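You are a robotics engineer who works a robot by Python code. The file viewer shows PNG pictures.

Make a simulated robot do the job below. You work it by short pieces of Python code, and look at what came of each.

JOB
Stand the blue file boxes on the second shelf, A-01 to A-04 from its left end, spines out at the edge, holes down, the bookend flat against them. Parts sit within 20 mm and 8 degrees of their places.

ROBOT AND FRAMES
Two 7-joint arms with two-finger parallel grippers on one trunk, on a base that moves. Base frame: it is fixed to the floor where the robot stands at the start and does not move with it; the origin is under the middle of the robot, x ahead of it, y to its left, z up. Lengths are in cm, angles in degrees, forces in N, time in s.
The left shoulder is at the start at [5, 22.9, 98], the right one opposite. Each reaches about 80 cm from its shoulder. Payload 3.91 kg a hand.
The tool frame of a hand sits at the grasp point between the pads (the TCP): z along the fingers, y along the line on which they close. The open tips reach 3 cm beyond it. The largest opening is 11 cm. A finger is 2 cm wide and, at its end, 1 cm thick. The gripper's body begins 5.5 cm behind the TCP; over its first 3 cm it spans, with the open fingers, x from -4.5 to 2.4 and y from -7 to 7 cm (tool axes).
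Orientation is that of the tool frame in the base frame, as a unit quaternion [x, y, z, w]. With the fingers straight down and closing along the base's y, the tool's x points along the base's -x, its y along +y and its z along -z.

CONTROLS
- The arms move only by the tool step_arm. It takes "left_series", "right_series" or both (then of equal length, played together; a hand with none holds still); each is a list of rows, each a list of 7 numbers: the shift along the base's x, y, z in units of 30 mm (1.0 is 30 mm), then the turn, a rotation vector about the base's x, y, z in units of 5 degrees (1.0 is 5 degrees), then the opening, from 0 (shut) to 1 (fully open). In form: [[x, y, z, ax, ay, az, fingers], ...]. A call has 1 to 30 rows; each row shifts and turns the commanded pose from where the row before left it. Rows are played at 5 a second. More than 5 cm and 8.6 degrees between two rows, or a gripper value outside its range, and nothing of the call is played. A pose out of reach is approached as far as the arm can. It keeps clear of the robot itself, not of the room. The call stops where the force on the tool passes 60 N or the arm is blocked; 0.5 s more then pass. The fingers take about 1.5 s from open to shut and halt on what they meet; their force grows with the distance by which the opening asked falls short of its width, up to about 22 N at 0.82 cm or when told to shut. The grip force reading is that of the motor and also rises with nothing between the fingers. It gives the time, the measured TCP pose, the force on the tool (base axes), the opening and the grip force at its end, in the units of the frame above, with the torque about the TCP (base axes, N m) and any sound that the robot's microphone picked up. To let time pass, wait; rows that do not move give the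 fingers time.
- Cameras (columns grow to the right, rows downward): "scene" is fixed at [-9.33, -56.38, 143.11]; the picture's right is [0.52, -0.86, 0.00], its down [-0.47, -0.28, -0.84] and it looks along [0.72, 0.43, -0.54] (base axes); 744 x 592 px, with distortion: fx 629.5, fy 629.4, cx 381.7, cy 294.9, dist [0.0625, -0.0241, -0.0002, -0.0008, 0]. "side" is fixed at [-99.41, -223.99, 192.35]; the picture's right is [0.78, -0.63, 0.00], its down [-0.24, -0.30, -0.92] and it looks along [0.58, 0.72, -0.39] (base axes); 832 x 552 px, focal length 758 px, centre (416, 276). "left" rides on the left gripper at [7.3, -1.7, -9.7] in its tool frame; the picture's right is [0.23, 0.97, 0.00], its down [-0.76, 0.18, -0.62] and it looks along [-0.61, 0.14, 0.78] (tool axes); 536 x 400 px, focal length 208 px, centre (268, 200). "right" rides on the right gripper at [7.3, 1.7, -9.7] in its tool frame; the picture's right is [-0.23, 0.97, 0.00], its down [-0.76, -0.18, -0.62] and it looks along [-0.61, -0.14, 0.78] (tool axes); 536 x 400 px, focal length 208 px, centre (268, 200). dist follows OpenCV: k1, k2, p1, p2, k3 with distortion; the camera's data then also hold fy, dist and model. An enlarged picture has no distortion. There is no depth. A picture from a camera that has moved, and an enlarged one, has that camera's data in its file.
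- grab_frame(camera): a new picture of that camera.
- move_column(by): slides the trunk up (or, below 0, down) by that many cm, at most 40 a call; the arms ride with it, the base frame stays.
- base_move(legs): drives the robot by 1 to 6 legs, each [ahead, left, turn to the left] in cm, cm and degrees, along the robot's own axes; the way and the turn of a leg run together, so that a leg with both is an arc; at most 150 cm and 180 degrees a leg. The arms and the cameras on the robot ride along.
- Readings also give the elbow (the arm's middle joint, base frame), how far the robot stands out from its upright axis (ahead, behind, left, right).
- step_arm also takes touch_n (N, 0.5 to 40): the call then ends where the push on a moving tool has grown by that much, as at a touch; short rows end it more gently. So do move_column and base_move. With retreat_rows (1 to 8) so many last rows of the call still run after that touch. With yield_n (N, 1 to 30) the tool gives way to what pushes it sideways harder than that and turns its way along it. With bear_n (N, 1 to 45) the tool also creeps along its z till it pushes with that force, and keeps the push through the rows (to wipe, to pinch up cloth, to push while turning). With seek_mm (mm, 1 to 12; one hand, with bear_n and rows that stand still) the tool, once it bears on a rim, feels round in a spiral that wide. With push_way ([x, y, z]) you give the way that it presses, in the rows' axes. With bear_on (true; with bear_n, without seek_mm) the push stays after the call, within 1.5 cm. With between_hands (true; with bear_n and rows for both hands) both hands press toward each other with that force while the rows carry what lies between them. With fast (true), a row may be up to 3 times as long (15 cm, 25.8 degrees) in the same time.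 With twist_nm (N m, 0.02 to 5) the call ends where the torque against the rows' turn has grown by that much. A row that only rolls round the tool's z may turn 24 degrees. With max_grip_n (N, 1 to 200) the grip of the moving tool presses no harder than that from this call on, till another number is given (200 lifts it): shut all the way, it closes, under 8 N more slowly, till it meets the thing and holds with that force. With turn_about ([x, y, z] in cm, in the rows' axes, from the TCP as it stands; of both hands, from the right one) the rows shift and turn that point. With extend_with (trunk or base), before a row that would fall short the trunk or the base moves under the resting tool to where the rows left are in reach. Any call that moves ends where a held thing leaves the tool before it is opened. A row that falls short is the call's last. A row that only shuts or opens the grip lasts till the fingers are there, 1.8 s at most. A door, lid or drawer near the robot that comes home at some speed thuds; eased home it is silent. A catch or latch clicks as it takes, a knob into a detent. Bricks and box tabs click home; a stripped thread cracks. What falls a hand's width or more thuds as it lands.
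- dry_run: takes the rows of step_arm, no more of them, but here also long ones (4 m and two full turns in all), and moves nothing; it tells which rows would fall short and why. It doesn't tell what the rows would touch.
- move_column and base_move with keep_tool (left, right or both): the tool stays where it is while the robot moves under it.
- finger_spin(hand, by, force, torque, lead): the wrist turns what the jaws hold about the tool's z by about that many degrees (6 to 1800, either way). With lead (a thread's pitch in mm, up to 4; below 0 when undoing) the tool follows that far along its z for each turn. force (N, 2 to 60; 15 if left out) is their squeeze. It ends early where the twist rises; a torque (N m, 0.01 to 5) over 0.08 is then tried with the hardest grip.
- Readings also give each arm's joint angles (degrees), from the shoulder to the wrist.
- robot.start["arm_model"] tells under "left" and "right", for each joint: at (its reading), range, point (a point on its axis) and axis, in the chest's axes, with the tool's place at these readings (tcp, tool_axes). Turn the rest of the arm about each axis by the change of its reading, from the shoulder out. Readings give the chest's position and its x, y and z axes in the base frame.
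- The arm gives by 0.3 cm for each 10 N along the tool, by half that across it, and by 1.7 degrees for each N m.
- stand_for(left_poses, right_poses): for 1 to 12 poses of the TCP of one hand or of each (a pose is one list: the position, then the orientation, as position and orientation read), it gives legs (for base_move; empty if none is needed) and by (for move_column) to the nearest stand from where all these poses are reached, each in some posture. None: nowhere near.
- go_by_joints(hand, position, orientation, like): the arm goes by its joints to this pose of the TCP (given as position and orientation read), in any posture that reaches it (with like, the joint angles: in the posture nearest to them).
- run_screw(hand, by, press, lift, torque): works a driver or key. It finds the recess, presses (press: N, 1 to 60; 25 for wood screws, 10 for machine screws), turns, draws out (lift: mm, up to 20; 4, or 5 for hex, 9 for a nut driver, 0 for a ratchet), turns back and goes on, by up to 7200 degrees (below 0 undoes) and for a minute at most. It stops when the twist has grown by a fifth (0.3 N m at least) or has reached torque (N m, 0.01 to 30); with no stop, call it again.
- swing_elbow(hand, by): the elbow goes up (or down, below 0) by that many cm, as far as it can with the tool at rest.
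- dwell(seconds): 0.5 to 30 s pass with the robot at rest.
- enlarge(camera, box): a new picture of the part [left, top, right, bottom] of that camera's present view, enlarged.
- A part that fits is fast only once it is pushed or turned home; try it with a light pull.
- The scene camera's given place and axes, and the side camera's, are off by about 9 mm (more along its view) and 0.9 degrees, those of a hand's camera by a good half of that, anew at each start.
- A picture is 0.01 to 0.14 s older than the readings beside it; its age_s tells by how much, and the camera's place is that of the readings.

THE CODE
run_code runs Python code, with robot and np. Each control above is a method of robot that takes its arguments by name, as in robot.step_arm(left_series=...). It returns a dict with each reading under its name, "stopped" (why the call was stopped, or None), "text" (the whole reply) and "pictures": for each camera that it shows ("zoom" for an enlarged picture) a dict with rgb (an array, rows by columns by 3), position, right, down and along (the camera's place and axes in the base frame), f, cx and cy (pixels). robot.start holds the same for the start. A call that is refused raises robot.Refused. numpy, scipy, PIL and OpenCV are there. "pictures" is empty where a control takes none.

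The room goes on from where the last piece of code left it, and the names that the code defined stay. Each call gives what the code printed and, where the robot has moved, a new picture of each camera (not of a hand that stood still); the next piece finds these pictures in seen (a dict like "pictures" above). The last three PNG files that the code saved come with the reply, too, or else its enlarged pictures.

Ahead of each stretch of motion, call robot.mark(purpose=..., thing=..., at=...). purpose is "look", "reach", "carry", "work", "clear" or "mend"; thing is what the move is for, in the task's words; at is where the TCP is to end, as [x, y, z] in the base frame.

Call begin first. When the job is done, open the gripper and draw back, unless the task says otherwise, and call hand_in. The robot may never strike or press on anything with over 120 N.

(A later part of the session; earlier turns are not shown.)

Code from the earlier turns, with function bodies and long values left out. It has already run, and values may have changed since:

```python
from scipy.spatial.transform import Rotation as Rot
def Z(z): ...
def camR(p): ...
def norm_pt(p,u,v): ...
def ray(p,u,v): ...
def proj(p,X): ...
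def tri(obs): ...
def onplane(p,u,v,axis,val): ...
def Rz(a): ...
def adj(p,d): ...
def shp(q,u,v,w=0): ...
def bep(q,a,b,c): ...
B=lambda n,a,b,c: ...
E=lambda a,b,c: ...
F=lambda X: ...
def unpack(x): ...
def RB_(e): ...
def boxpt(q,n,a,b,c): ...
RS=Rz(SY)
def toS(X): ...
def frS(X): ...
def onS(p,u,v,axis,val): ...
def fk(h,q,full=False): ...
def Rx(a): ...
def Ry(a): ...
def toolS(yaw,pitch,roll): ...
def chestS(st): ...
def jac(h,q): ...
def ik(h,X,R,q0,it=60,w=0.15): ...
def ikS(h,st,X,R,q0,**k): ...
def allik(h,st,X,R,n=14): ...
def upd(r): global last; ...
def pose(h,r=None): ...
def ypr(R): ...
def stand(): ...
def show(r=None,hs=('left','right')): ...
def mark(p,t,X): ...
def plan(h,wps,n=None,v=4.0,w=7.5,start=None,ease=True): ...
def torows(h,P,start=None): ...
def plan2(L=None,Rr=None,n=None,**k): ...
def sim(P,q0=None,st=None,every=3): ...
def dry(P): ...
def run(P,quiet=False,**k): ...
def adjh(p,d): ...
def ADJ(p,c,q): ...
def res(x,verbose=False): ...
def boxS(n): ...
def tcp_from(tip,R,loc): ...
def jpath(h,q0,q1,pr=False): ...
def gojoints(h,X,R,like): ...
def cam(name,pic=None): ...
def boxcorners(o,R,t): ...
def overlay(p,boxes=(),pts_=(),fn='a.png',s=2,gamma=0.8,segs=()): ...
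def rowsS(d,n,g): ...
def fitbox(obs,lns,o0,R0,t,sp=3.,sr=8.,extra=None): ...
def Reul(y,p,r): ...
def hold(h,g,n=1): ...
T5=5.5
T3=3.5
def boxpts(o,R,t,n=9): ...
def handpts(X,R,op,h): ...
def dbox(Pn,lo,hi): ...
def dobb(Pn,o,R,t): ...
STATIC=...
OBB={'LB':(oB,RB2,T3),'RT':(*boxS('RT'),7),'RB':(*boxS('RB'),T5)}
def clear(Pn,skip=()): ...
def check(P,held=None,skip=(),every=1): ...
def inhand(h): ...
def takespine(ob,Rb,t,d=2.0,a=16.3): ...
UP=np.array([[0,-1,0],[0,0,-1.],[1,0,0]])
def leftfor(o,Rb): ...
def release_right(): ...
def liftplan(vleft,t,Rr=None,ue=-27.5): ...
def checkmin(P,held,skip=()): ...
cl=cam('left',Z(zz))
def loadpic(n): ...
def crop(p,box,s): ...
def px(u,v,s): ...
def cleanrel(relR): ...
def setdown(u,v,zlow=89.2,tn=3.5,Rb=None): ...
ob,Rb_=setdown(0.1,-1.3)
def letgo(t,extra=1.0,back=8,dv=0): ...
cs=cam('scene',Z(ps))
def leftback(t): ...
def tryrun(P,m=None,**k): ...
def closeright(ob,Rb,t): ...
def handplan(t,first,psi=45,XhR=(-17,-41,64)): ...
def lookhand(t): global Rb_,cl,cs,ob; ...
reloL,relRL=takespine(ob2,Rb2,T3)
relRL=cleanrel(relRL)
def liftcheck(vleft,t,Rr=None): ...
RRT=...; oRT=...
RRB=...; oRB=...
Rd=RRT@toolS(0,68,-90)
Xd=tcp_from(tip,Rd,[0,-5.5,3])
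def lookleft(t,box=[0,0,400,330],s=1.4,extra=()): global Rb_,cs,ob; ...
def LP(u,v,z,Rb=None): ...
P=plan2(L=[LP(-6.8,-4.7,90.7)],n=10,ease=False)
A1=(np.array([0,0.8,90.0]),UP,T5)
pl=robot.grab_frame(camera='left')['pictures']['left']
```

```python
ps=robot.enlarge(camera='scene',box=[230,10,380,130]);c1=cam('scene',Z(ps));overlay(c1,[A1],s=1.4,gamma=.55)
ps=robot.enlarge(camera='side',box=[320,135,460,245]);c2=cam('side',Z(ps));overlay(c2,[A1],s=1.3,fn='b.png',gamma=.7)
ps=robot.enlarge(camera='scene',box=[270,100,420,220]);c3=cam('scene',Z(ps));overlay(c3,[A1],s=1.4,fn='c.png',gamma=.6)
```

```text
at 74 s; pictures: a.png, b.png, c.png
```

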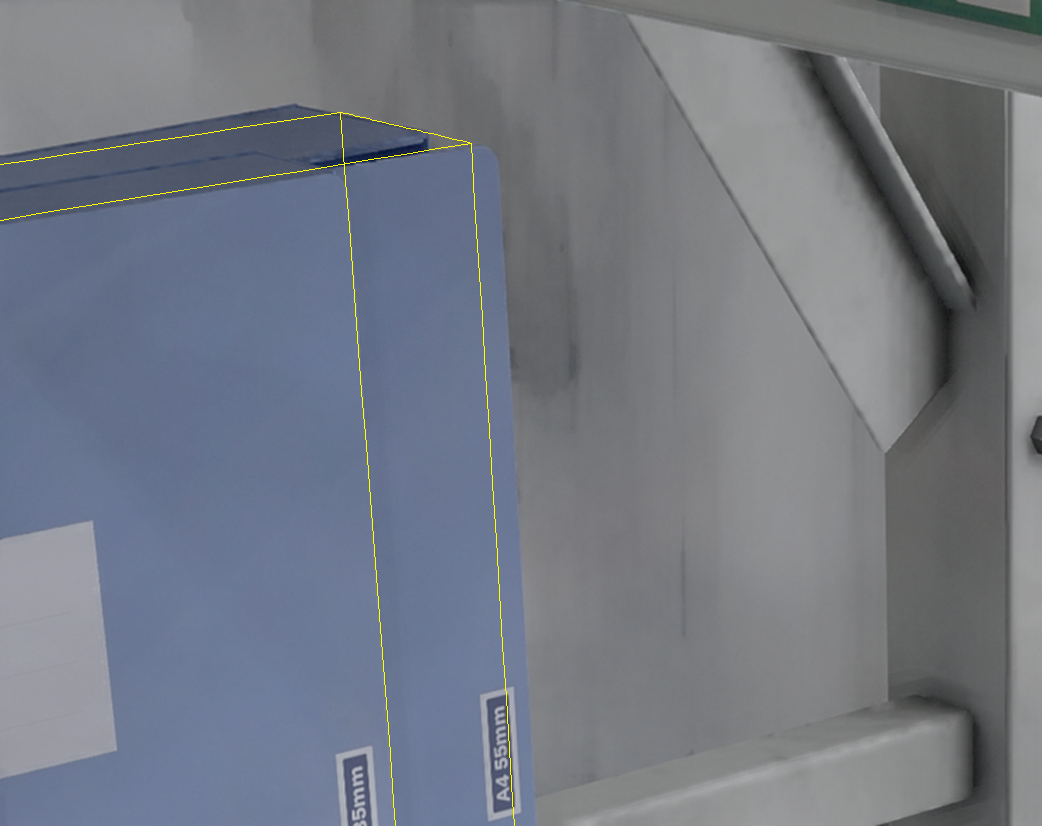

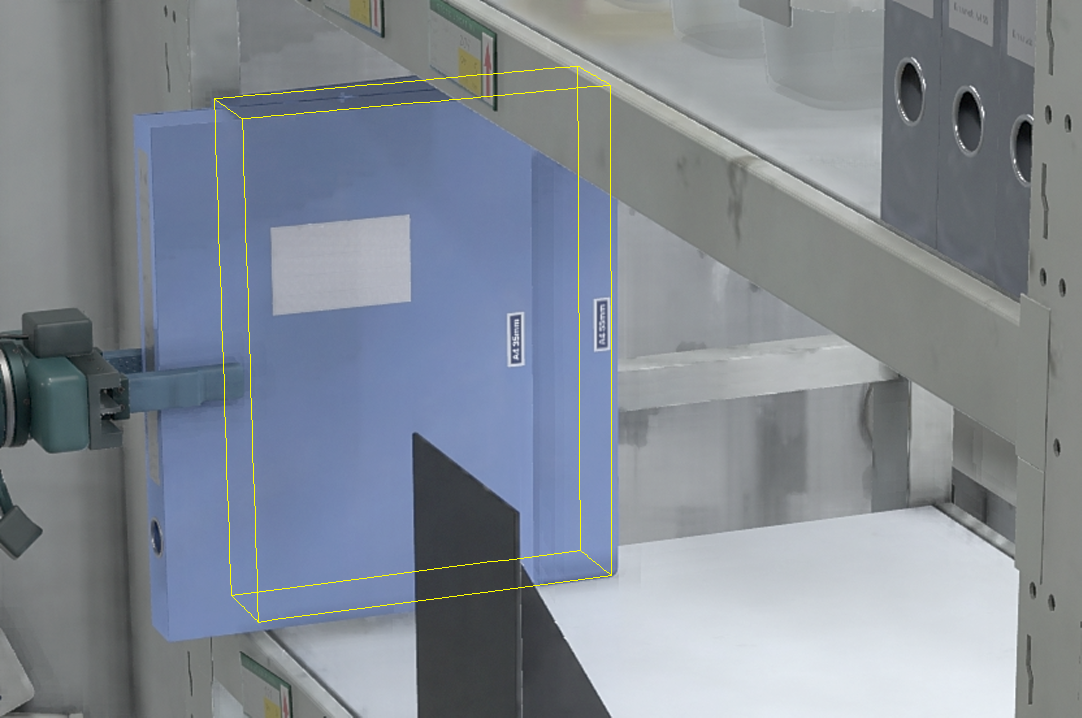

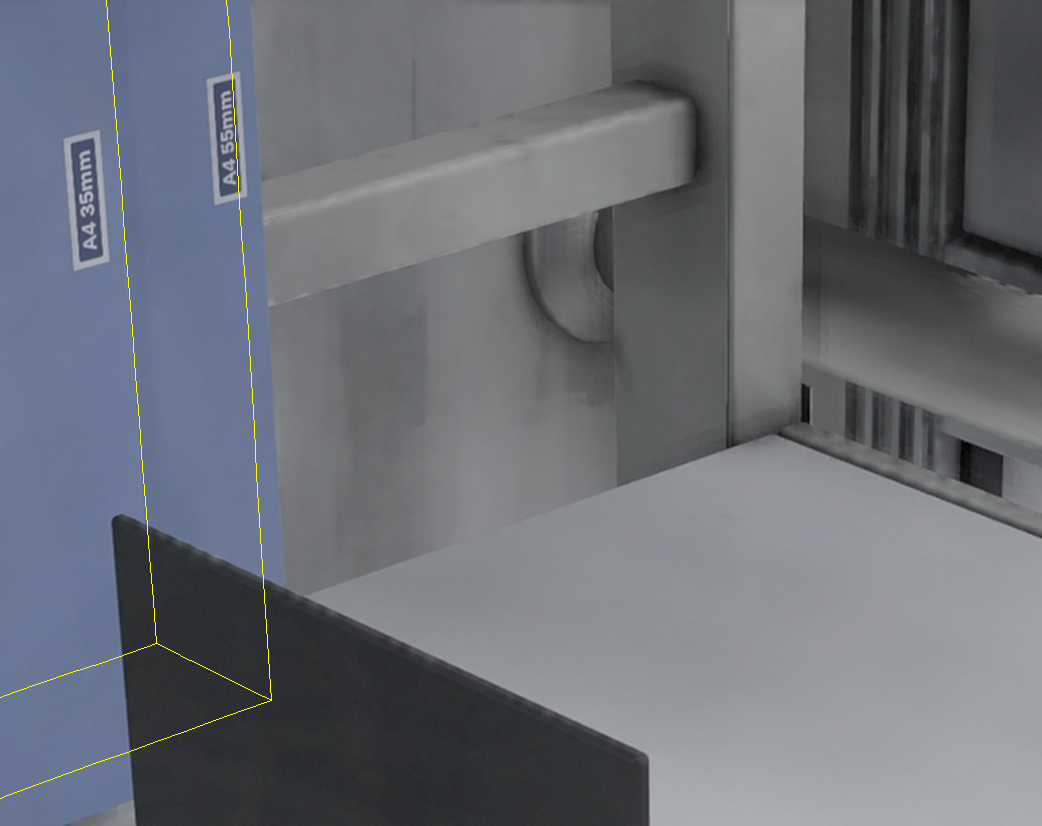

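```python
for n,uv in[('far left',(295,105)),('far right',(427,139)),('lid',(497,148)),('edge',(0,156))]: print(n,onS(c1,*px(*uv,1.4),2,121.8))
print('rear post edge',onS(c3,*px(730,440,1.4),1,1.1),onS(c3,*px(800,420,1.4),1,1.1))
ur=onS(c3,*px(730,440,1.4),1,1.1)[0]
print('bar',onS(c3,*px(694,100,1.4),0,ur),onS(c3,*px(694,178,1.4),0,ur),'post outer',onS(c3,*px(614,300,1.4),0,ur))
print('panel',[onS(c3,*px(*uv,1.4),2,90.0) for uv in[(780,435),(310,595)]])
```

```text
far left [ 23.38   2.33 121.8 ]
far right [ 23.18  -3.57 121.8 ]
lid [ 23.77  -5.65 121.8 ]
edge [ 14.16   1.68 121.8 ]
rear post edge [47.37  1.1  90.02] [50.57  1.1  89.87]
bar [ 47.37   2.77 100.91] [47.37  2.79 98.38] post outer [47.37  6.75 93.31]
panel [array([48.91,  0.33, 90.  ]), array([29.28,  0.51, 90.  ])]
at 74 s; pictures: none, as the robot has not moved
```

```python
STATIC['post']=([-1.1,1.0,0],[2.0,7.0,200]);STATIC['bar']=([0,2.8,98.3],[47,5.3,101])
OBB['A1']=(np.array([0,0.7,90.0]),Rz(4)@UP,T5)
P=plan2(L=[LP(-5.6,-6.7,90.8),LP(0.1,-6.8,90.8)],v=1.6)
r=tryrun(P,('carry','blue file box A-02',LP(0,-6.8,90)[0]))
ob,Rb_=setdown(0.1,-6.8)
lookleft(T3,box=[90,10,400,300],extra=[OBB['A1']])
```

```text
every row is in reach
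t 75.3 stopped None stand [-60.7 -43.7   8.9  81.2]
left [  1.89  -8.59 107.32] ypr [ 0.32 -0.36  0.37] F [-0.42  0.4  -1.4 ] T [-0.01  0.18  0.01] w 3.45 gf 21.8 q [-40. 143.  56.  74.  63. -22.  60.] el [-45.  -0. 100.]
>> left joints allow a turn about the tool's z of: [240.0, -130.0]
>> stops so far: 1
t 77.1 stopped stopped in row 7 (left hand): the force on the tool changed by as much as was asked; the commanded pose now lies on the row's line, as far along as the tool got stand [-60.7 -43.7   8.9  81.2]
left [  2.04  -8.48 106.59] ypr [-0.33 -0.24  0.03] F [1.02 0.8  1.3 ] T [ 0.09  0.12 -0.02] w 3.45 gf 21.7 q [-40. 142.  56.  75.  62. -22.  62.] el [-45.  -0. 100.]
>> left joints allow a turn about the tool's z of: [240.0, -130.0]
>> stops so far: 1
>> stopped in row 7 (left hand): the force on the tool changed by as much as was asked; the commanded pose now lies on the row's line, as far along as the tool got
box [ 0.2  -6.71 90.13] [ 0.03 -0.24 -0.33]
box [ 0.2  -6.71 90.13] [ 0.03 -0.24 -0.33]
at 77 s; pictures: scene, left, side, a.png
```

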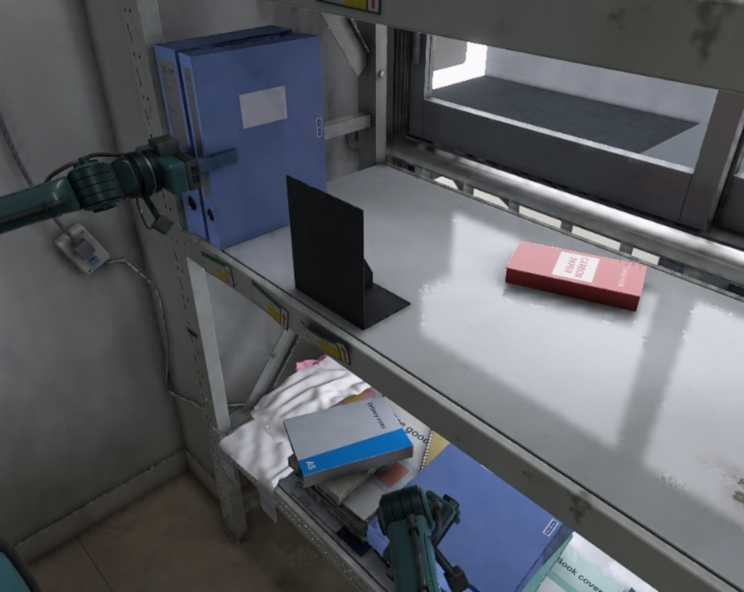

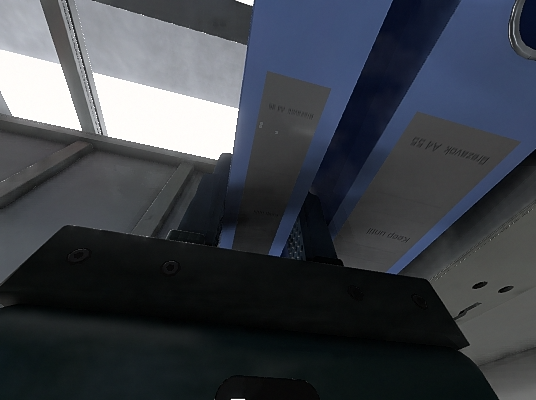

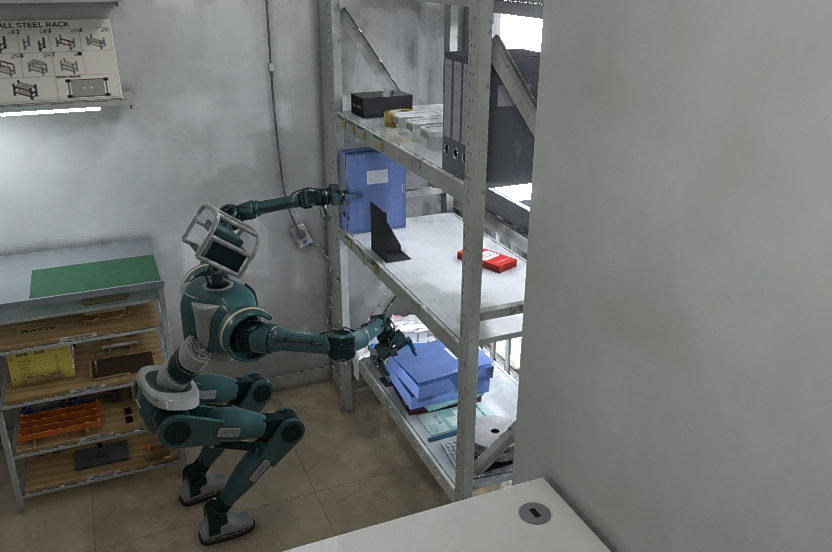

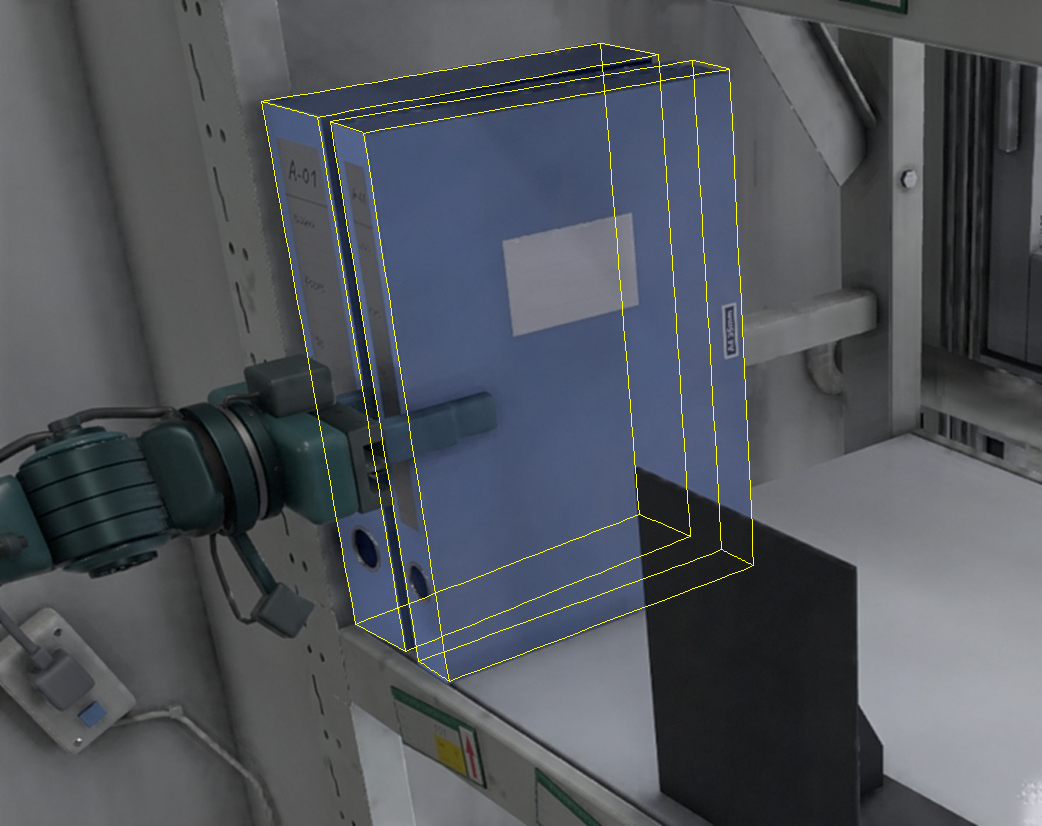

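```python
r=letgo(T3,extra=1.25,dv=-0.35)
OBB['A2']=(ob,Rb_,T3)
ps=robot.enlarge(camera='scene',box=[90,10,400,300]);cs=cam('scene',Z(ps));overlay(cs,[OBB['A1'],OBB['A2']],s=1.4)
```

```text
t 79.5 stopped None stand [-60.7 -43.7   8.9  81.2]
left [ -5.93  -8.77 106.39] ypr [-0.33  0.2  -0.35] F [-0.07  1.02 -0.1 ] T [-0.    0.04 -0.01] w 4.79 gf 0.1 q [-30. 130.  56.  95.  58. -31.  66.] el [-51.   4.  99.]
>> left joints allow a turn about the tool's z of: [280.0, -120.0]
>> stops so far: 1
at 80 s; pictures: scene, left, side, a.png
```

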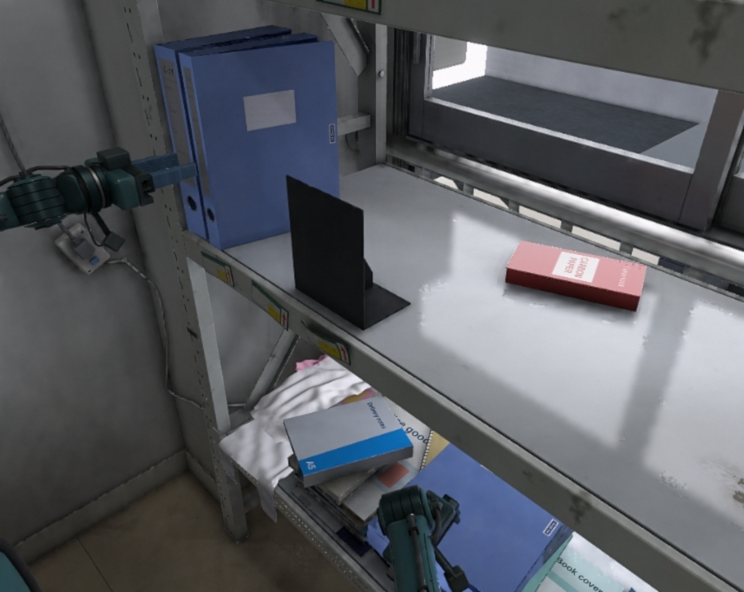

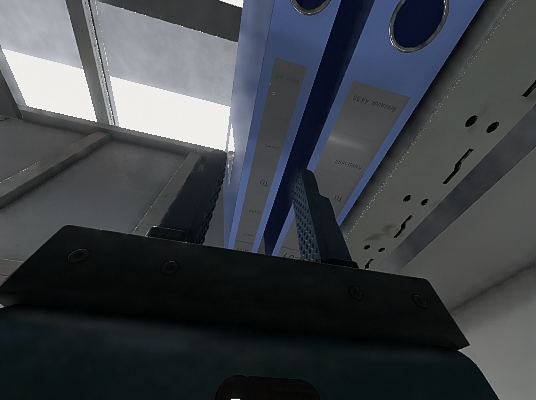

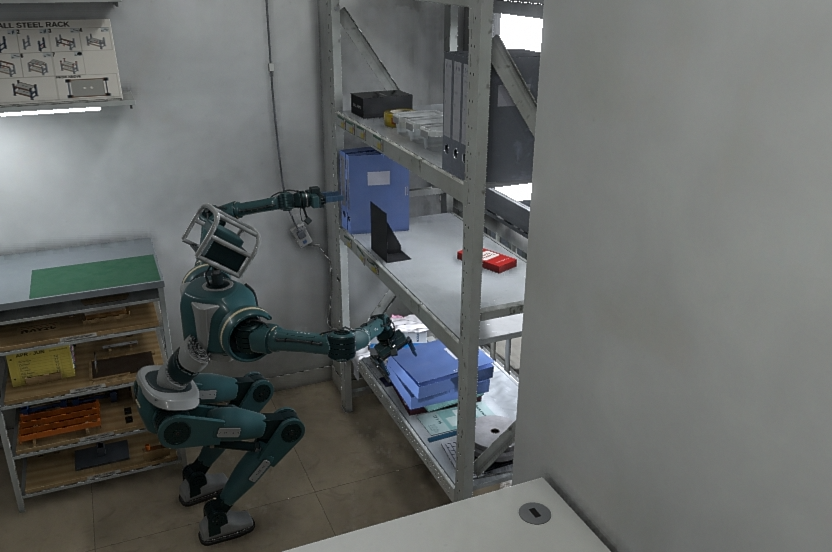

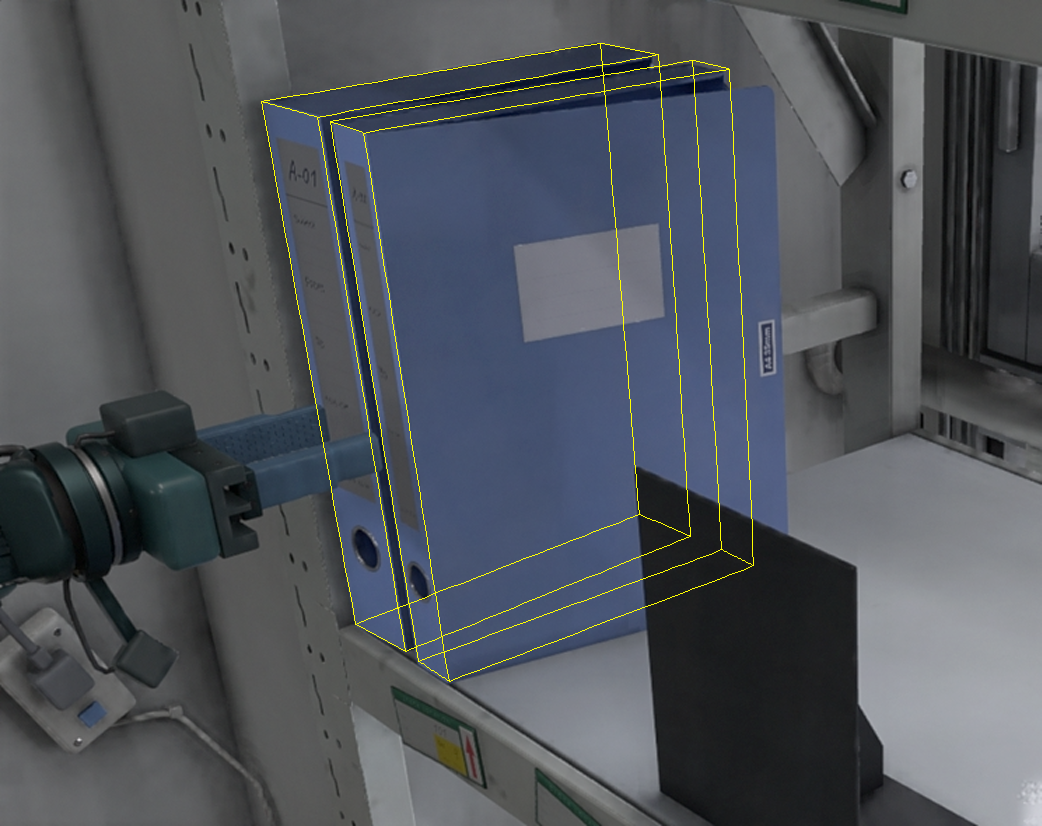

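```python
Lwait=(np.array([-20.,-23,64.5]),toolS(-45,0,-90))
def leftback(t,v0): return [((-15,v0-0.5,101),toolS(-10,0,-8),0.7),((-20,-14,84),toolS(-35,0,-45),0.78),(Lwait[0],Lwait[1],(t+3.8)/11)]
P=plan2(L=leftback(T5,-9),Rr=[(Xd+RRT@[0,0,1.6],Rd,1)],v=4,w=7)
check(P,every=4)
r=tryrun(P,('reach','blue file box A-03',Xd))
pl=robot.grab_frame(camera='left')['pictures']['left'];overlay(cam('left',pl),[(oRT,RRT,T5),(oRB,RRB,T5)],gamma=.7)
```

```text
left [0, ('A2', 5.1)] [4, ('tags', 11.3)] [8, ('tags', 12.5)] [12, ('chest', 14.5)] [16, ('knees', 13.2)]
right [0, ('RT', 3.0)] [4, ('RT', 2.4)] [8, ('RT', 1.8)] [12, ('RT', 1.3)] [16, ('RT', 0.7)]
left hand would fall short: row 12, 13, 14, 15, 16, 17 (row 12: joint 1, 5 at its end (1 is at the shoulder); short by 3.2 cm and 7.0 degrees; another posture of the arm reaches the last pose; with extend_with the robot looks for a place from which the rows are in reach)
at 80 s; pictures: scene, side, a.png
```

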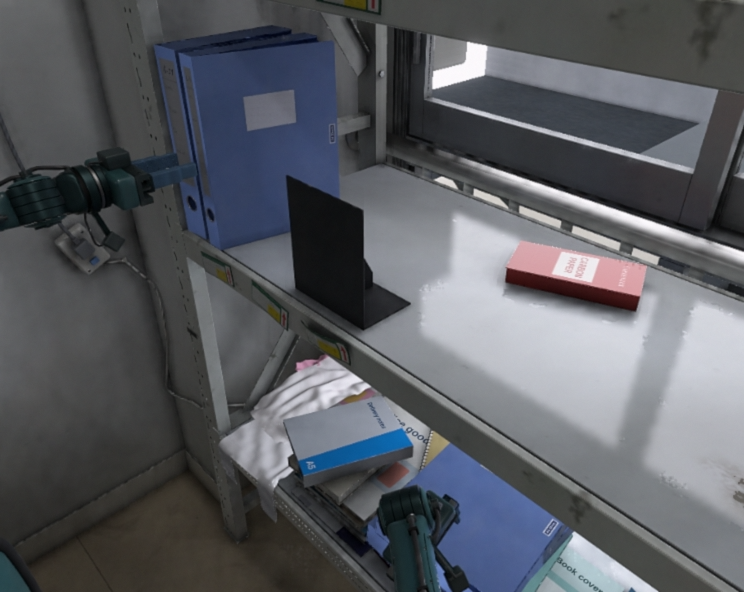

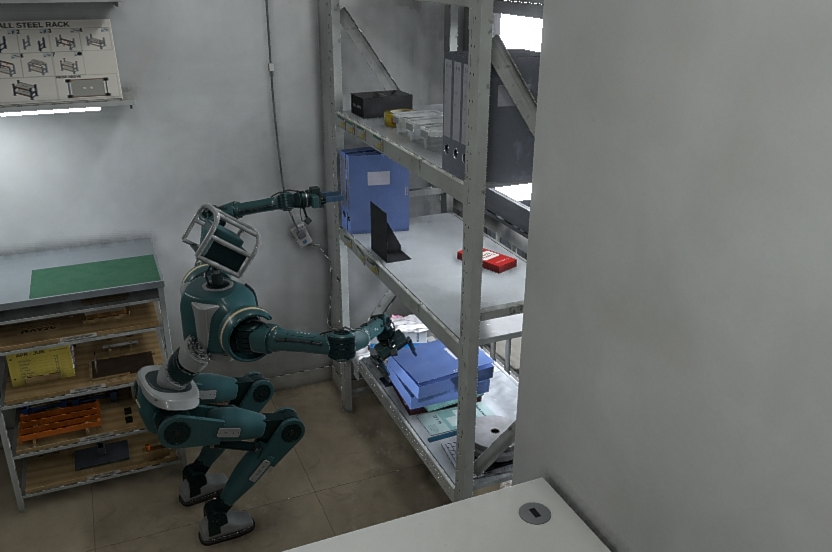

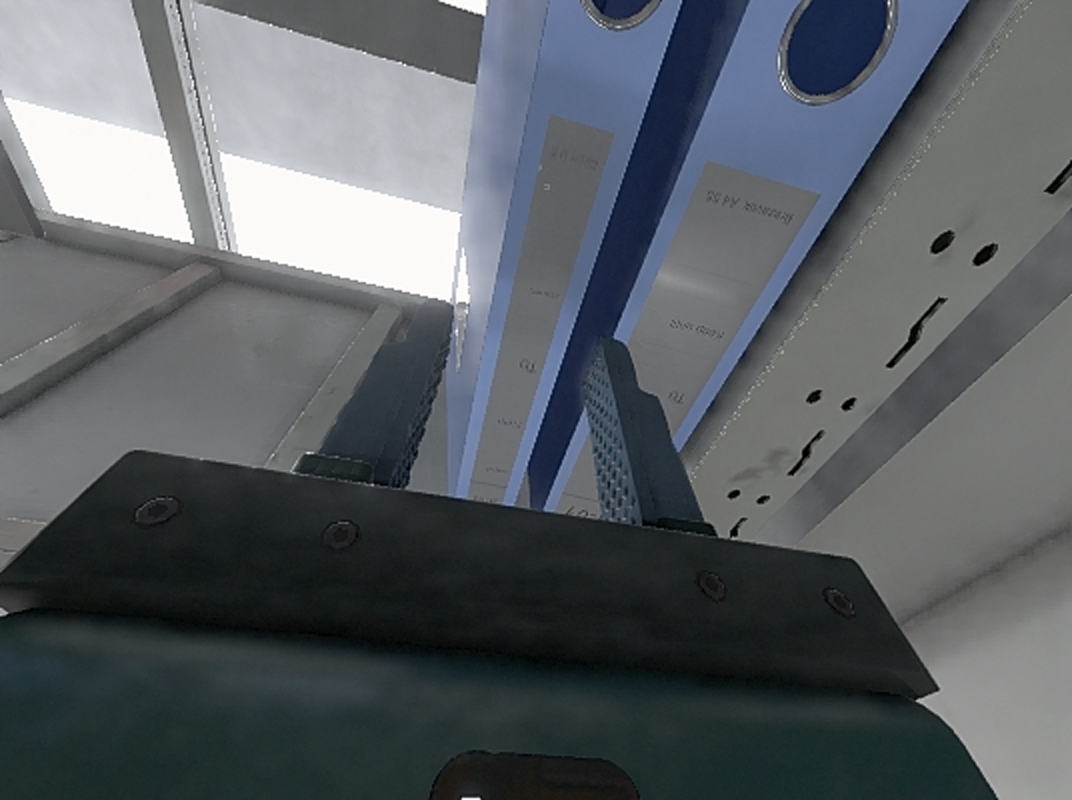

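```python
cands={
'a':[((-12,-9.5,100),toolS(-10,0,-8),0.7),((-14,-15,84),toolS(-30,0,-45),0.78),((-17,-25,64.5),toolS(-45,0,-90),.85)],
'b':[((-12,-9.5,100),toolS(-3,-5,-8),0.7),((-13,-13,84),toolS(-12,-10,-45),0.78),((-18,-24,64.5),toolS(-45,0,-90),.85)],
'c':[((-14,-8.5,100),toolS(-12,0,-8),0.7),((-17,-10,82),toolS(-38,0,-45),0.78),((-18,-24,64.5),toolS(-45,0,-90),.85)],
'd':[((-11,-10,100),toolS(-6,-12,-8),0.7),((-12,-16,84),toolS(-25,-18,-45),0.78),((-18,-24,64.5),toolS(-45,0,-90),.85)]}
for k,w in cands.items():
    P=plan2(L=w,v=4,w=7);print(k,min((clear(handpts(x,r_,g*11,'left')) for x,r_,g in P['left']),key=lambda a:a[1]));sim(P,every=8);dry(P)
```

```text
a ('A2', 4.7)
left 7 [-13.76 -14.19  85.97] [-59. 103.  65. 123.  25.  -8. 114.] err 0.00 el [-56.  10.  85.] wr [-31.  -5.  86.]
left 8 [-14.11 -15.32  83.23] [-66. 102.  73. 124.   1.  -6. 141.] err 3.64 el [-56.  10.  84.] wr [-31.  -6.  86.]
left 9 [-14.5  -16.53  80.44] [-66. 103.  71. 125. -31.  -7. 172.] err 6.62 el [-56.  10.  84.] wr [-31.  -6.  85.]
left 10 [-14.92 -17.86  77.61] [-66. 102.  73. 128. -39. -10. 172.] err 14.22 el [-56.  10.  84.] wr [-32.  -8.  85.]
left 11 [-15.35 -19.29  74.76] [-66. 103.  70. 130. -47. -14. 172.] err 18.95 el [-56.  10.  84.] wr [-33.  -9.  84.]
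left 12 [-15.8  -20.81  71.87] [-66. 106.  65. 131. -54. -19. 172.] err 22.59 el [-54.  10.  85.] wr [-32. -10.  82.]
left 13 [-16.27 -22.43  68.95] [-66. 109.  60. 131. -60. -25. 172.] err 25.93 el [-53.  10.  85.] wr [-32. -11.  80.]
left 14 [-16.75 -24.12  65.99] [-66. 114.  55. 131. -64. -32. 172.] err 29.18 el [-51.   9.  86.] wr [-32. -13.  78.]
left 15 [-17.  -25.   64.5] [-66. 116.  52. 130. -66. -36. 172.] err 30.80 el [-49.   9.  86.] wr [-31. -13.  77.]
left hand would fall short: row 10, 11, 12, 13, 14, 15, 16 (row 10: joint 1, 7 at its end (1 is at the shoulder); short by 0.9 cm and 2.0 degrees; another posture of the arm reaches the last pose; with extend_with the robot looks for a place from which the rows are in reach)
b ('A2', 4.7)
left 7 [-12.84 -12.43  85.86] [-58. 107.  58. 128. -19. -35. 155.] err 0.00 el [-54.  10.  86.] wr [-31.  -9.  83.]
left 9 [-13.39 -14.08  80.94] [-66. 106.  59. 128. -32. -33. 172.] err 1.06 el [-54.  10.  84.] wr [-31.  -9.  79.]
left 10 [-13.79 -15.08  78.56] [-66. 106.  59. 129. -37. -31. 172.] err 5.73 el [-54.  10.  84.] wr [-32.  -9.  79.]
left 11 [-14.27 -16.19  76.24] [-66. 106.  60. 129. -42. -29. 172.] err 10.22 el [-54.  10.  84.] wr [-32.  -9.  79.]
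left 12 [-14.82 -17.4   73.96] [-66. 106.  59. 130. -47. -29. 172.] err 14.45 el [-54.  10.  84.] wr [-32.  -9.  79.]
left 13 [-15.43 -18.71  71.74] [-66. 107.  58. 130. -52. -29. 172.] err 18.41 el [-54.  10.  85.] wr [-32. -10.  79.]
left 14 [-16.1  -20.11  69.59] [-66. 108.  56. 131. -57. -30. 172.] err 22.12 el [-53.  10.  85.] wr [-32. -10.  78.]
left 15 [-16.83 -21.61  67.5 ] [-66. 110.  54. 131. -62. -31. 172.] err 25.62 el [-52.  10.  85.] wr [-32. -11.  77.]
left 16 [-17.6  -23.18  65.48] [-66. 112.  52. 131. -67. -33. 172.] err 28.94 el [-51.   9.  86.] wr [-32. -12.  76.]
left 17 [-18.  -24.   64.5] [-66. 114.  50. 130. -70. -34. 172.] err 30.49 el [-50.   9.  86.] wr [-32. -12.  75.]
left hand would fall short: row 11, 12, 13, 14, 15, 16, 17, 18 (row 11: joint 1, 7 at its end (1 is at the shoulder); short by 2.5 cm and 6.0 degrees; another posture of the arm reaches the last pose; with extend_with the robot looks for a place from which the rows are in reach)
c ('A2', 4.9)
left 7 [-16.56  -9.34  86.87] [-35.  94.  45. 119. 139. -11.  -5.] err 0.00 el [-61.  11.  84.] wr [-33.   0.  87.]
left 8 [-16.82  -9.69  84.12] [-49.  93.  54. 119. 164. -13. -31.] err 0.76 el [-61.  11.  83.] wr [-32.   1.  84.]
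left 9 [-17.05 -10.1   81.44] [-66.  93.  70. 117. 164. -17. -44.] err 6.81 el [-61.  11.  82.] wr [-32.   2.  83.]
left 10 [-17.27 -10.99  78.79] [-66.  93.  68. 118. 164. -16. -50.] err 11.09 el [-61.  11.  82.] wr [-32.   1.  83.]
left 11 [-17.48 -12.49  76.15] [-66.  94.  70. 121. 164. -13. -57.] err 17.35 el [-60.  11.  82.] wr [-32.  -0.  83.]
left 12 [-17.66 -14.48  73.54] [-66.  92.  77. 129. 164.  -4. -69.] err 29.03 el [-61.  11.  82.] wr [-35.  -3.  87.]
left 13 [-17.82 -16.88  70.93] [-66. 102.  48. 122.  64.  22.  89.] err 4.16 el [-56.  11.  83.] wr [-32.  -4.  74.]
left 15 [-17.99 -22.5   65.78] [-66. 125.  27. 121.  92.  45.  77.] err 0.49 el [-46.   7.  87.] wr [-31.  -9.  66.]
left 16 [-18.  -24.   64.5] [-66. 133.  23. 120.  97.  52.  77.] err 1.01 el [-42.   5.  88.] wr [-31. -11.  65.]
left hand would fall short: row 10, 11, 12, 13, 14, 15, 16, 17 (row 10: joint 1, 5 at its end (1 is at the shoulder); short by 2.0 cm and 5.0 degrees; another posture of the arm reaches the last pose; with extend_with the robot looks for a place from which the rows are in reach)
d ('tags', 4.2)
left 7 [-11.73 -14.53  87.58] [-66. 109.  66. 122. -43. -28. 172.] err 0.75 el [-53.  10.  85.] wr [-29.  -8.  83.]
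left 8 [-11.89 -15.51  85.23] [-66. 109.  66. 123. -53. -32. 172.] err 7.65 el [-53.  10.  85.] wr [-29.  -8.  83.]
left 9 [-12.14 -16.46  82.83] [-66. 110.  64. 123. -58. -35. 172.] err 11.32 el [-52.  10.  85.] wr [-29.  -9.  82.]
left 10 [-12.54 -17.42  80.41] [-66. 110.  63. 125. -58. -34. 172.] err 13.66 el [-52.  10.  85.] wr [-29.  -9.  81.]
left 11 [-13.09 -18.39  77.99] [-66. 110.  61. 126. -59. -33. 172.] err 16.07 el [-52.  10.  85.] wr [-30. -10.  81.]
left 12 [-13.78 -19.38  75.55] [-66. 111.  60. 127. -60. -33. 172.] err 18.55 el [-52.  10.  85.] wr [-30. -10.  80.]
left 13 [-14.57 -20.38  73.11] [-66. 111.  58. 128. -61. -33. 172.] err 21.09 el [-52.  10.  85.] wr [-31. -11.  79.]
left 14 [-15.46 -21.39  70.66] [-66. 111.  56. 129. -63. -33. 172.] err 23.70 el [-52.  10.  85.] wr [-31. -11.  78.]
left 15 [-16.43 -22.43  68.2 ] [-66. 112.  54. 130. -66. -33. 172.] err 26.37 el [-51.   9.  86.] wr [-32. -12.  77.]
left 16 [-17.47 -23.47  65.74] [-66. 113.  51. 130. -68. -34. 172.] err 29.10 el [-51.   9.  86.] wr [-32. -12.  76.]
left 17 [-18.  -24.   64.5] [-66. 114.  50. 130. -70. -34. 172.] err 30.46 el [-50.   9.  86.] wr [-32. -12.  75.]
left hand would fall short: row 9, 10, 11, 12, 13, 14, 15, 16, 17 (row 9: joint 1, 7 at its end (1 is at the shoulder); short by 2.4 cm and 7.0 degrees; another posture of the arm reaches the last pose; with extend_with the robot looks for a place from which the rows are in reach)
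at 80 s; pictures: scene, side
```

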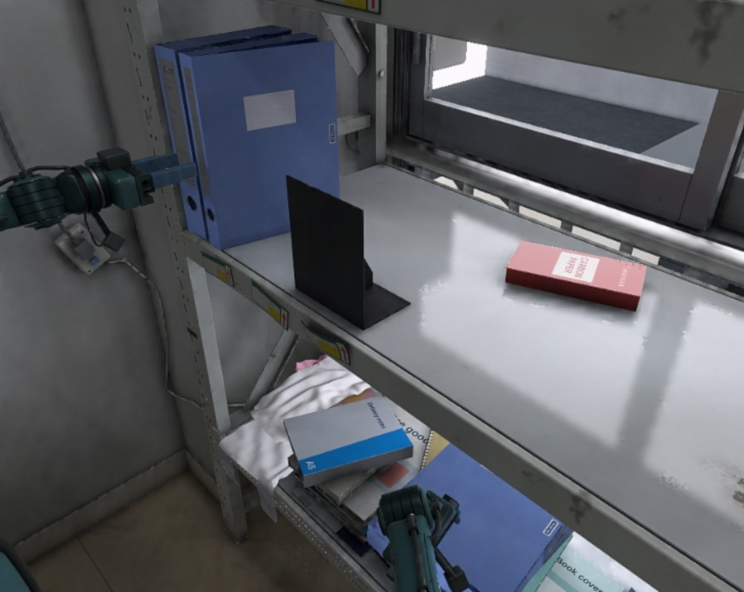

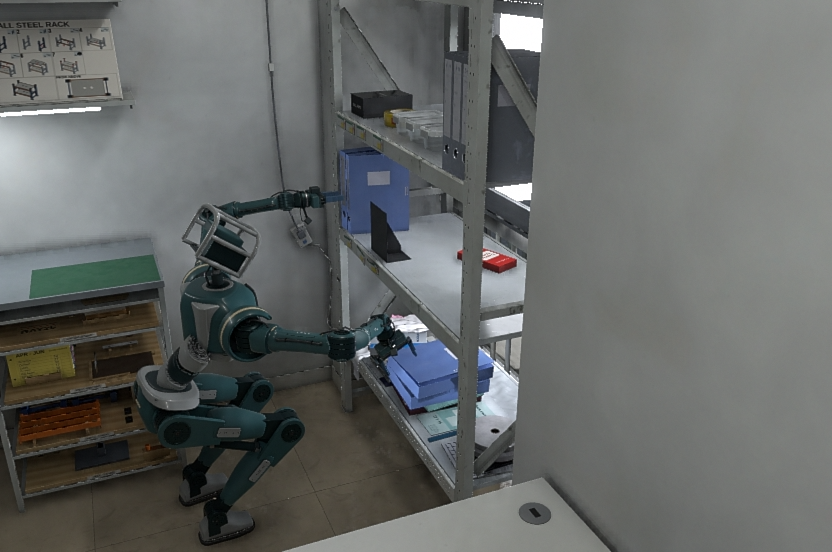

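```python
cands={
'e':[((-18,-8.5,102),toolS(-10,0,-5),0.7),((-23,-10,86),toolS(-36,0,-30),0.78),((-22,-15,71),toolS(-45,0,-70),0.82),((-19,-24,64.5),toolS(-45,0,-90),.85)],
'f':[((-17,-8.5,101),toolS(-12,0,-8),0.7),((-22,-10.5,84),toolS(-38,0,-45),0.78),((-19,-24,64.5),toolS(-45,0,-90),.85)]}
for k,w in cands.items():
    P=plan2(L=w,v=4,w=7);print(k,min((clear(handpts(x,r_,g*11,'left')) for x,r_,g in P['left']),key=lambda a:a[1]));sim(P,every=4);dry(P)
```

```text
e ('A2', 5.3)
left 3 [-18.17  -8.5  101.8 ] [-12. 105.  47. 120.  70. -31.  53.] err 0.00 el [-61.   9.  90.] wr [-37.  -5. 102.]
left 7 [-22.64  -9.48  89.91] [ -8.  77.  36. 129. 103. -31.  19.] err 0.00 el [-63.  10.  75.] wr [-39.  -0.  90.]
left 11 [-22.79 -11.48  79.11] [ -6.  57.  22. 128. 112. -39.  12.] err 0.00 el [-63.   6.  65.] wr [-37.   1.  79.]
left 15 [-21.74 -15.94  69.81] [ -6.  44.   8. 124. 109. -41.  21.] err 0.00 el [-63.   1.  59.] wr [-35.  -3.  70.]
left 18 [-19.  -24.   64.5] [  1.  37. -12. 122.  94. -31.  39.] err 0.00 el [-60.  -2.  56.] wr [-32. -11.  65.]
every row is in reach
f ('A2', 5.1)
left 3 [-17.3   -8.5  100.55] [-14. 105.  46. 119.  71. -27.  54.] err 0.00 el [-60.   9.  90.] wr [-36.  -4. 101.]
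left 7 [-21.18  -9.35  90.95] [-10.  84.  36. 126. 102. -26.  30.] err 0.00 el [-63.  10.  79.] wr [-38.  -0.  92.]
left 11 [-21.91 -11.77  80.22] [ -5.  63.  19. 127. 115. -33.  19.] err 0.00 el [-63.   7.  68.] wr [-37.   0.  80.]
left 15 [-20.3  -19.93  68.93] [ -0.  51.  -7. 126. 103. -26.  33.] err 0.00 el [-61.   4.  62.] wr [-34.  -7.  69.]
left 17 [-19.  -24.   64.5] [  3.  43. -17. 122.  99. -25.  37.] err 0.00 el [-60.   1.  58.] wr [-32. -11.  65.]
every row is in reach
at 80 s; pictures: scene, side
```

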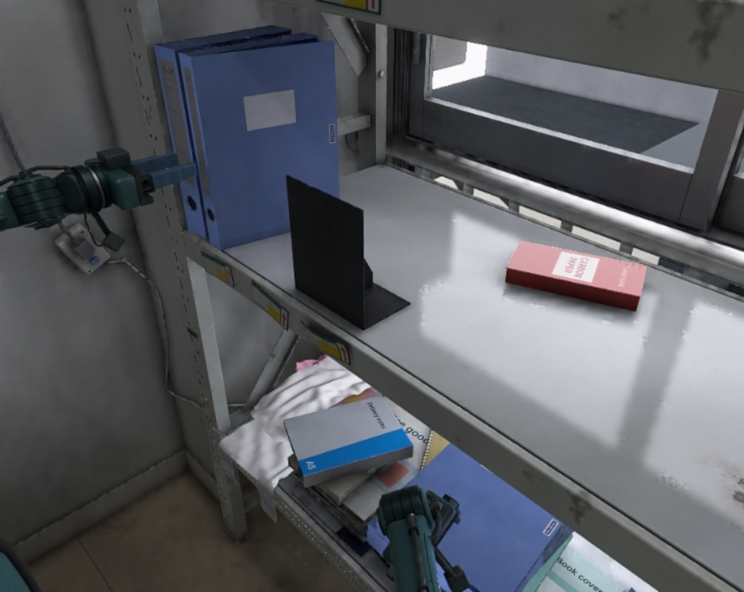

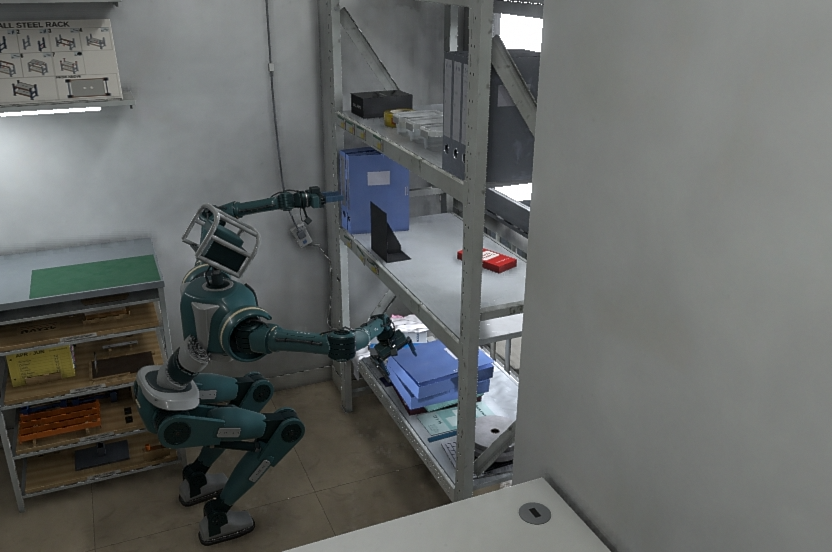

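```python
P=plan2(L=cands['e'],Rr=[(Xd+RRT@[0,0,1.5],Rd,1)],v=4,w=7)
r=tryrun(P,('reach','blue file box A-03',Xd))
pl=robot.grab_frame(camera='left')['pictures']['left'];overlay(cam('left',pl),[(oRT,RRT,T5),(oRB,RRB,T5)],gamma=.7)
```

```text
every row is in reach
t 83.9 stopped None stand [-60.7 -43.7   8.9  81.3]
left [-19.06 -24.06  64.52] ypr [-44.87   0.36 -90.07] F [-0.47 -0.55 -0.1 ] T [-0.03 -0.03  0.01] w 9.36 gf 0.0 q [ 15.  58. -36. 122. 129.  -8.  15.] el [-58.   6.  65.]
right [  3.79 -61.32  57.32] ypr [ 20.42  66.96 -74.59] F [0.15 0.97 0.9 ] T [-0.02 -0.01 -0.02] w 11.0 gf 0.0 q [  91.   45. -103.   79.   83.  -57.  -48.] el [-26. -82.  81.]
>> left joints allow a turn about the tool's z of: [210.0, -190.0]
>> right joints allow a turn about the tool's z of: [220.0, -120.0]
>> stops so far: 1
at 84 s; pictures: scene, right, left, side, a.png
```

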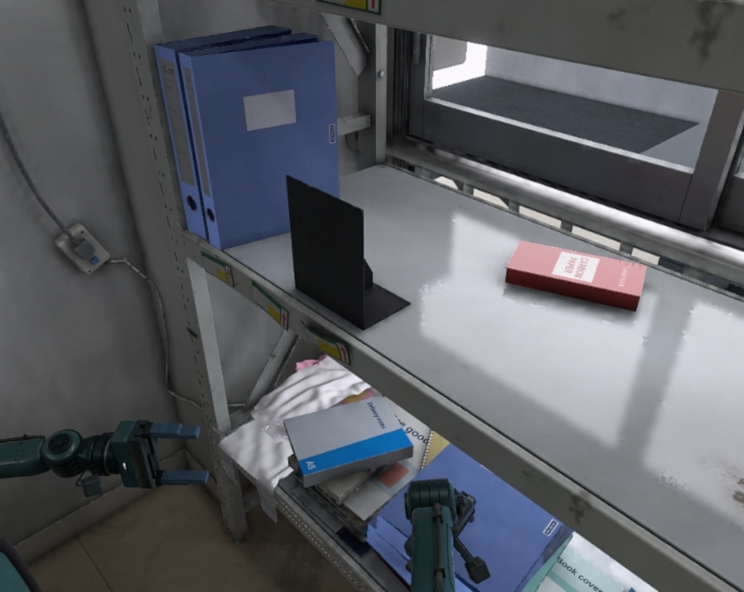

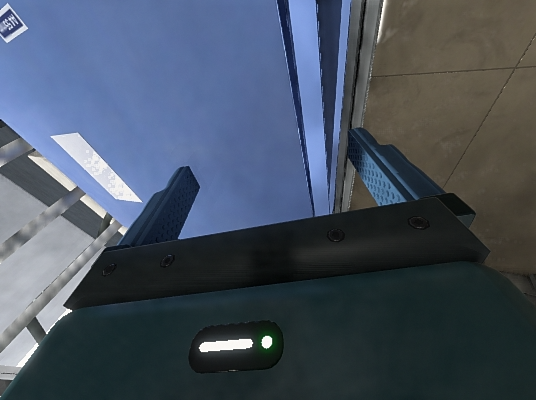

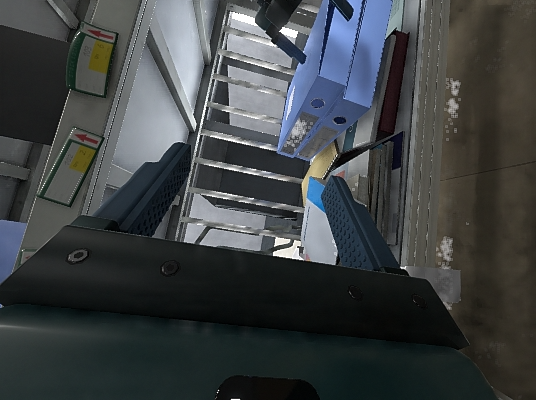

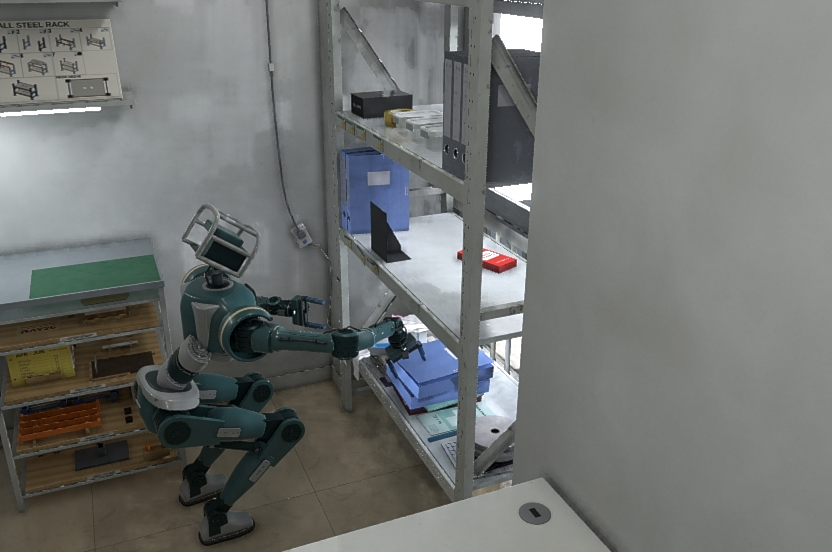

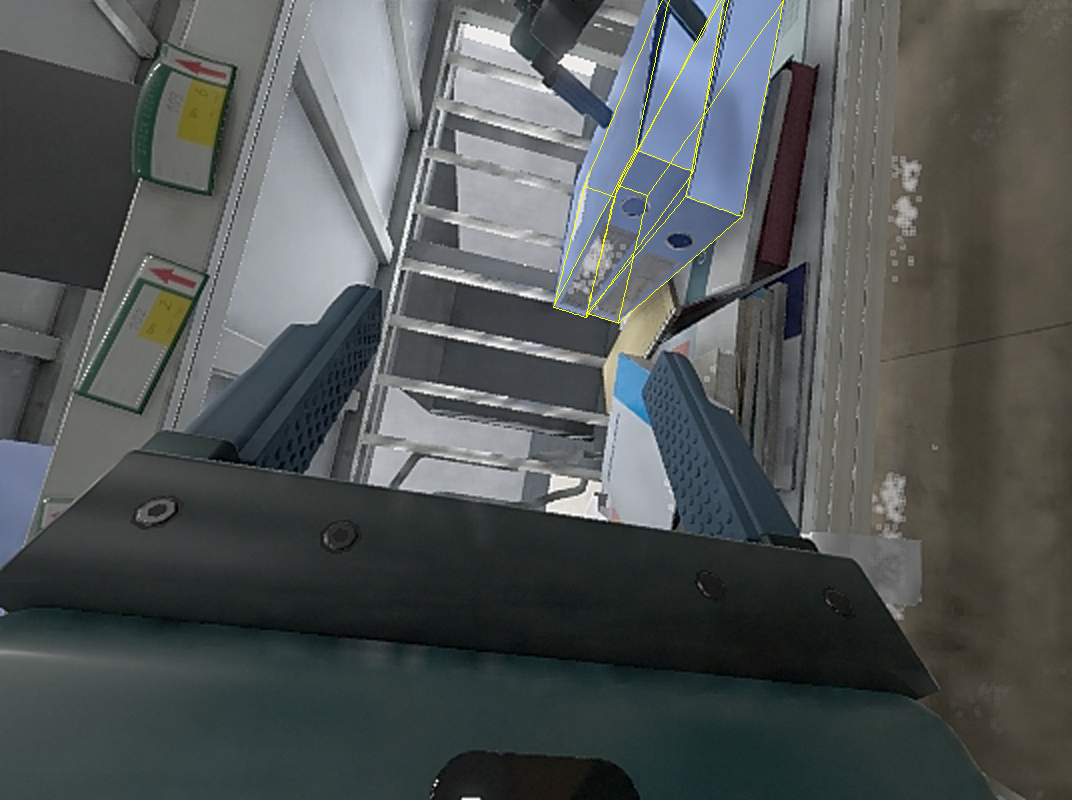

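```python
P=plan2(Rr=[(Xd+RRT@[0,0,-0.8],Rd,1)],n=6,ease=False);r=run(P,touch_n=6)
X,R=pose('right');print('in box',(X+R@[0,-5.5,3]-oRT)@RRT)
mark('work','blue file box A-03',X-5.6*RRT[:,0])
def drag(d,N,w=4,Rb=None):
    r=upd(robot.step_arm(right_series=rowsS([0,0,0],w,1)+rowsS(-d*Rb[:,0],6,1),bear_n=N,push_way=[float(a) for a in RS@-Rb[:,2]]));show(r,('right',))
drag(3.0,9,Rb=RRT)
X,R=pose('right');print('in box',(X+R@[0,-5.5,3]-oRT)@RRT)
def lookright(boxes):
    global cl,cs
    pl=robot.enlarge(camera='left',box=[250,0,450,180]);cl=cam('left',Z(pl));overlay(cl,boxes,gamma=.7)
    ps=robot.enlarge(camera='side',box=[370,315,510,425]);cs=cam('side',Z(ps));overlay(cs,boxes,s=1.3,fn='b.png')
lookright([(oRT-3*RRT[:,0],RRT,T5),(oRB,RRB,T5)])
```

```text
t 85.8 stopped stopped in row 6 (right hand): the force on the tool changed by as much as was asked; the commanded pose now lies on the row's line, as far along as the tool got stand [-60.8 -43.7   8.9  81.3]
right [  3.92 -61.09  55.9 ] ypr [ 19.66  67.49 -75.02] F [-0.08 -0.85  1.9 ] T [-0.   -0.07  0.02] w 11.0 gf 0.2 q [  89.   44. -103.   78.   82.  -56.  -48.] el [-26. -82.  80.]
>> right joints allow a turn about the tool's z of: [220.0, -120.0]
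>> heard: thud, thud
>> stops so far: 1
>> stopped in row 6 (right hand): the force on the tool changed by as much as was asked; the commanded pose now lies on the row's line, as far along as the tool got
in box [  8.33 -11.94   5.6 ]
t 88.2 stopped None stand [-60.8 -43.7   8.9  81.3]
right [  1.02 -61.19  55.74] ypr [ 19.91  66.24 -75.09] F [ 2.33 -0.19  9.8 ] T [ 0.03 -0.51 -0.08] w 10.97 gf 0.6 q [  89.   49. -104.   87.   77.  -55.  -42.] el [-27. -84.  80.]
>> right joints allow a turn about the tool's z of: [220.0, -130.0]
>> stops so far: 1
in box [  5.45 -11.7    5.55]
at 88 s; pictures: scene, right, side, a.png, b.png
```

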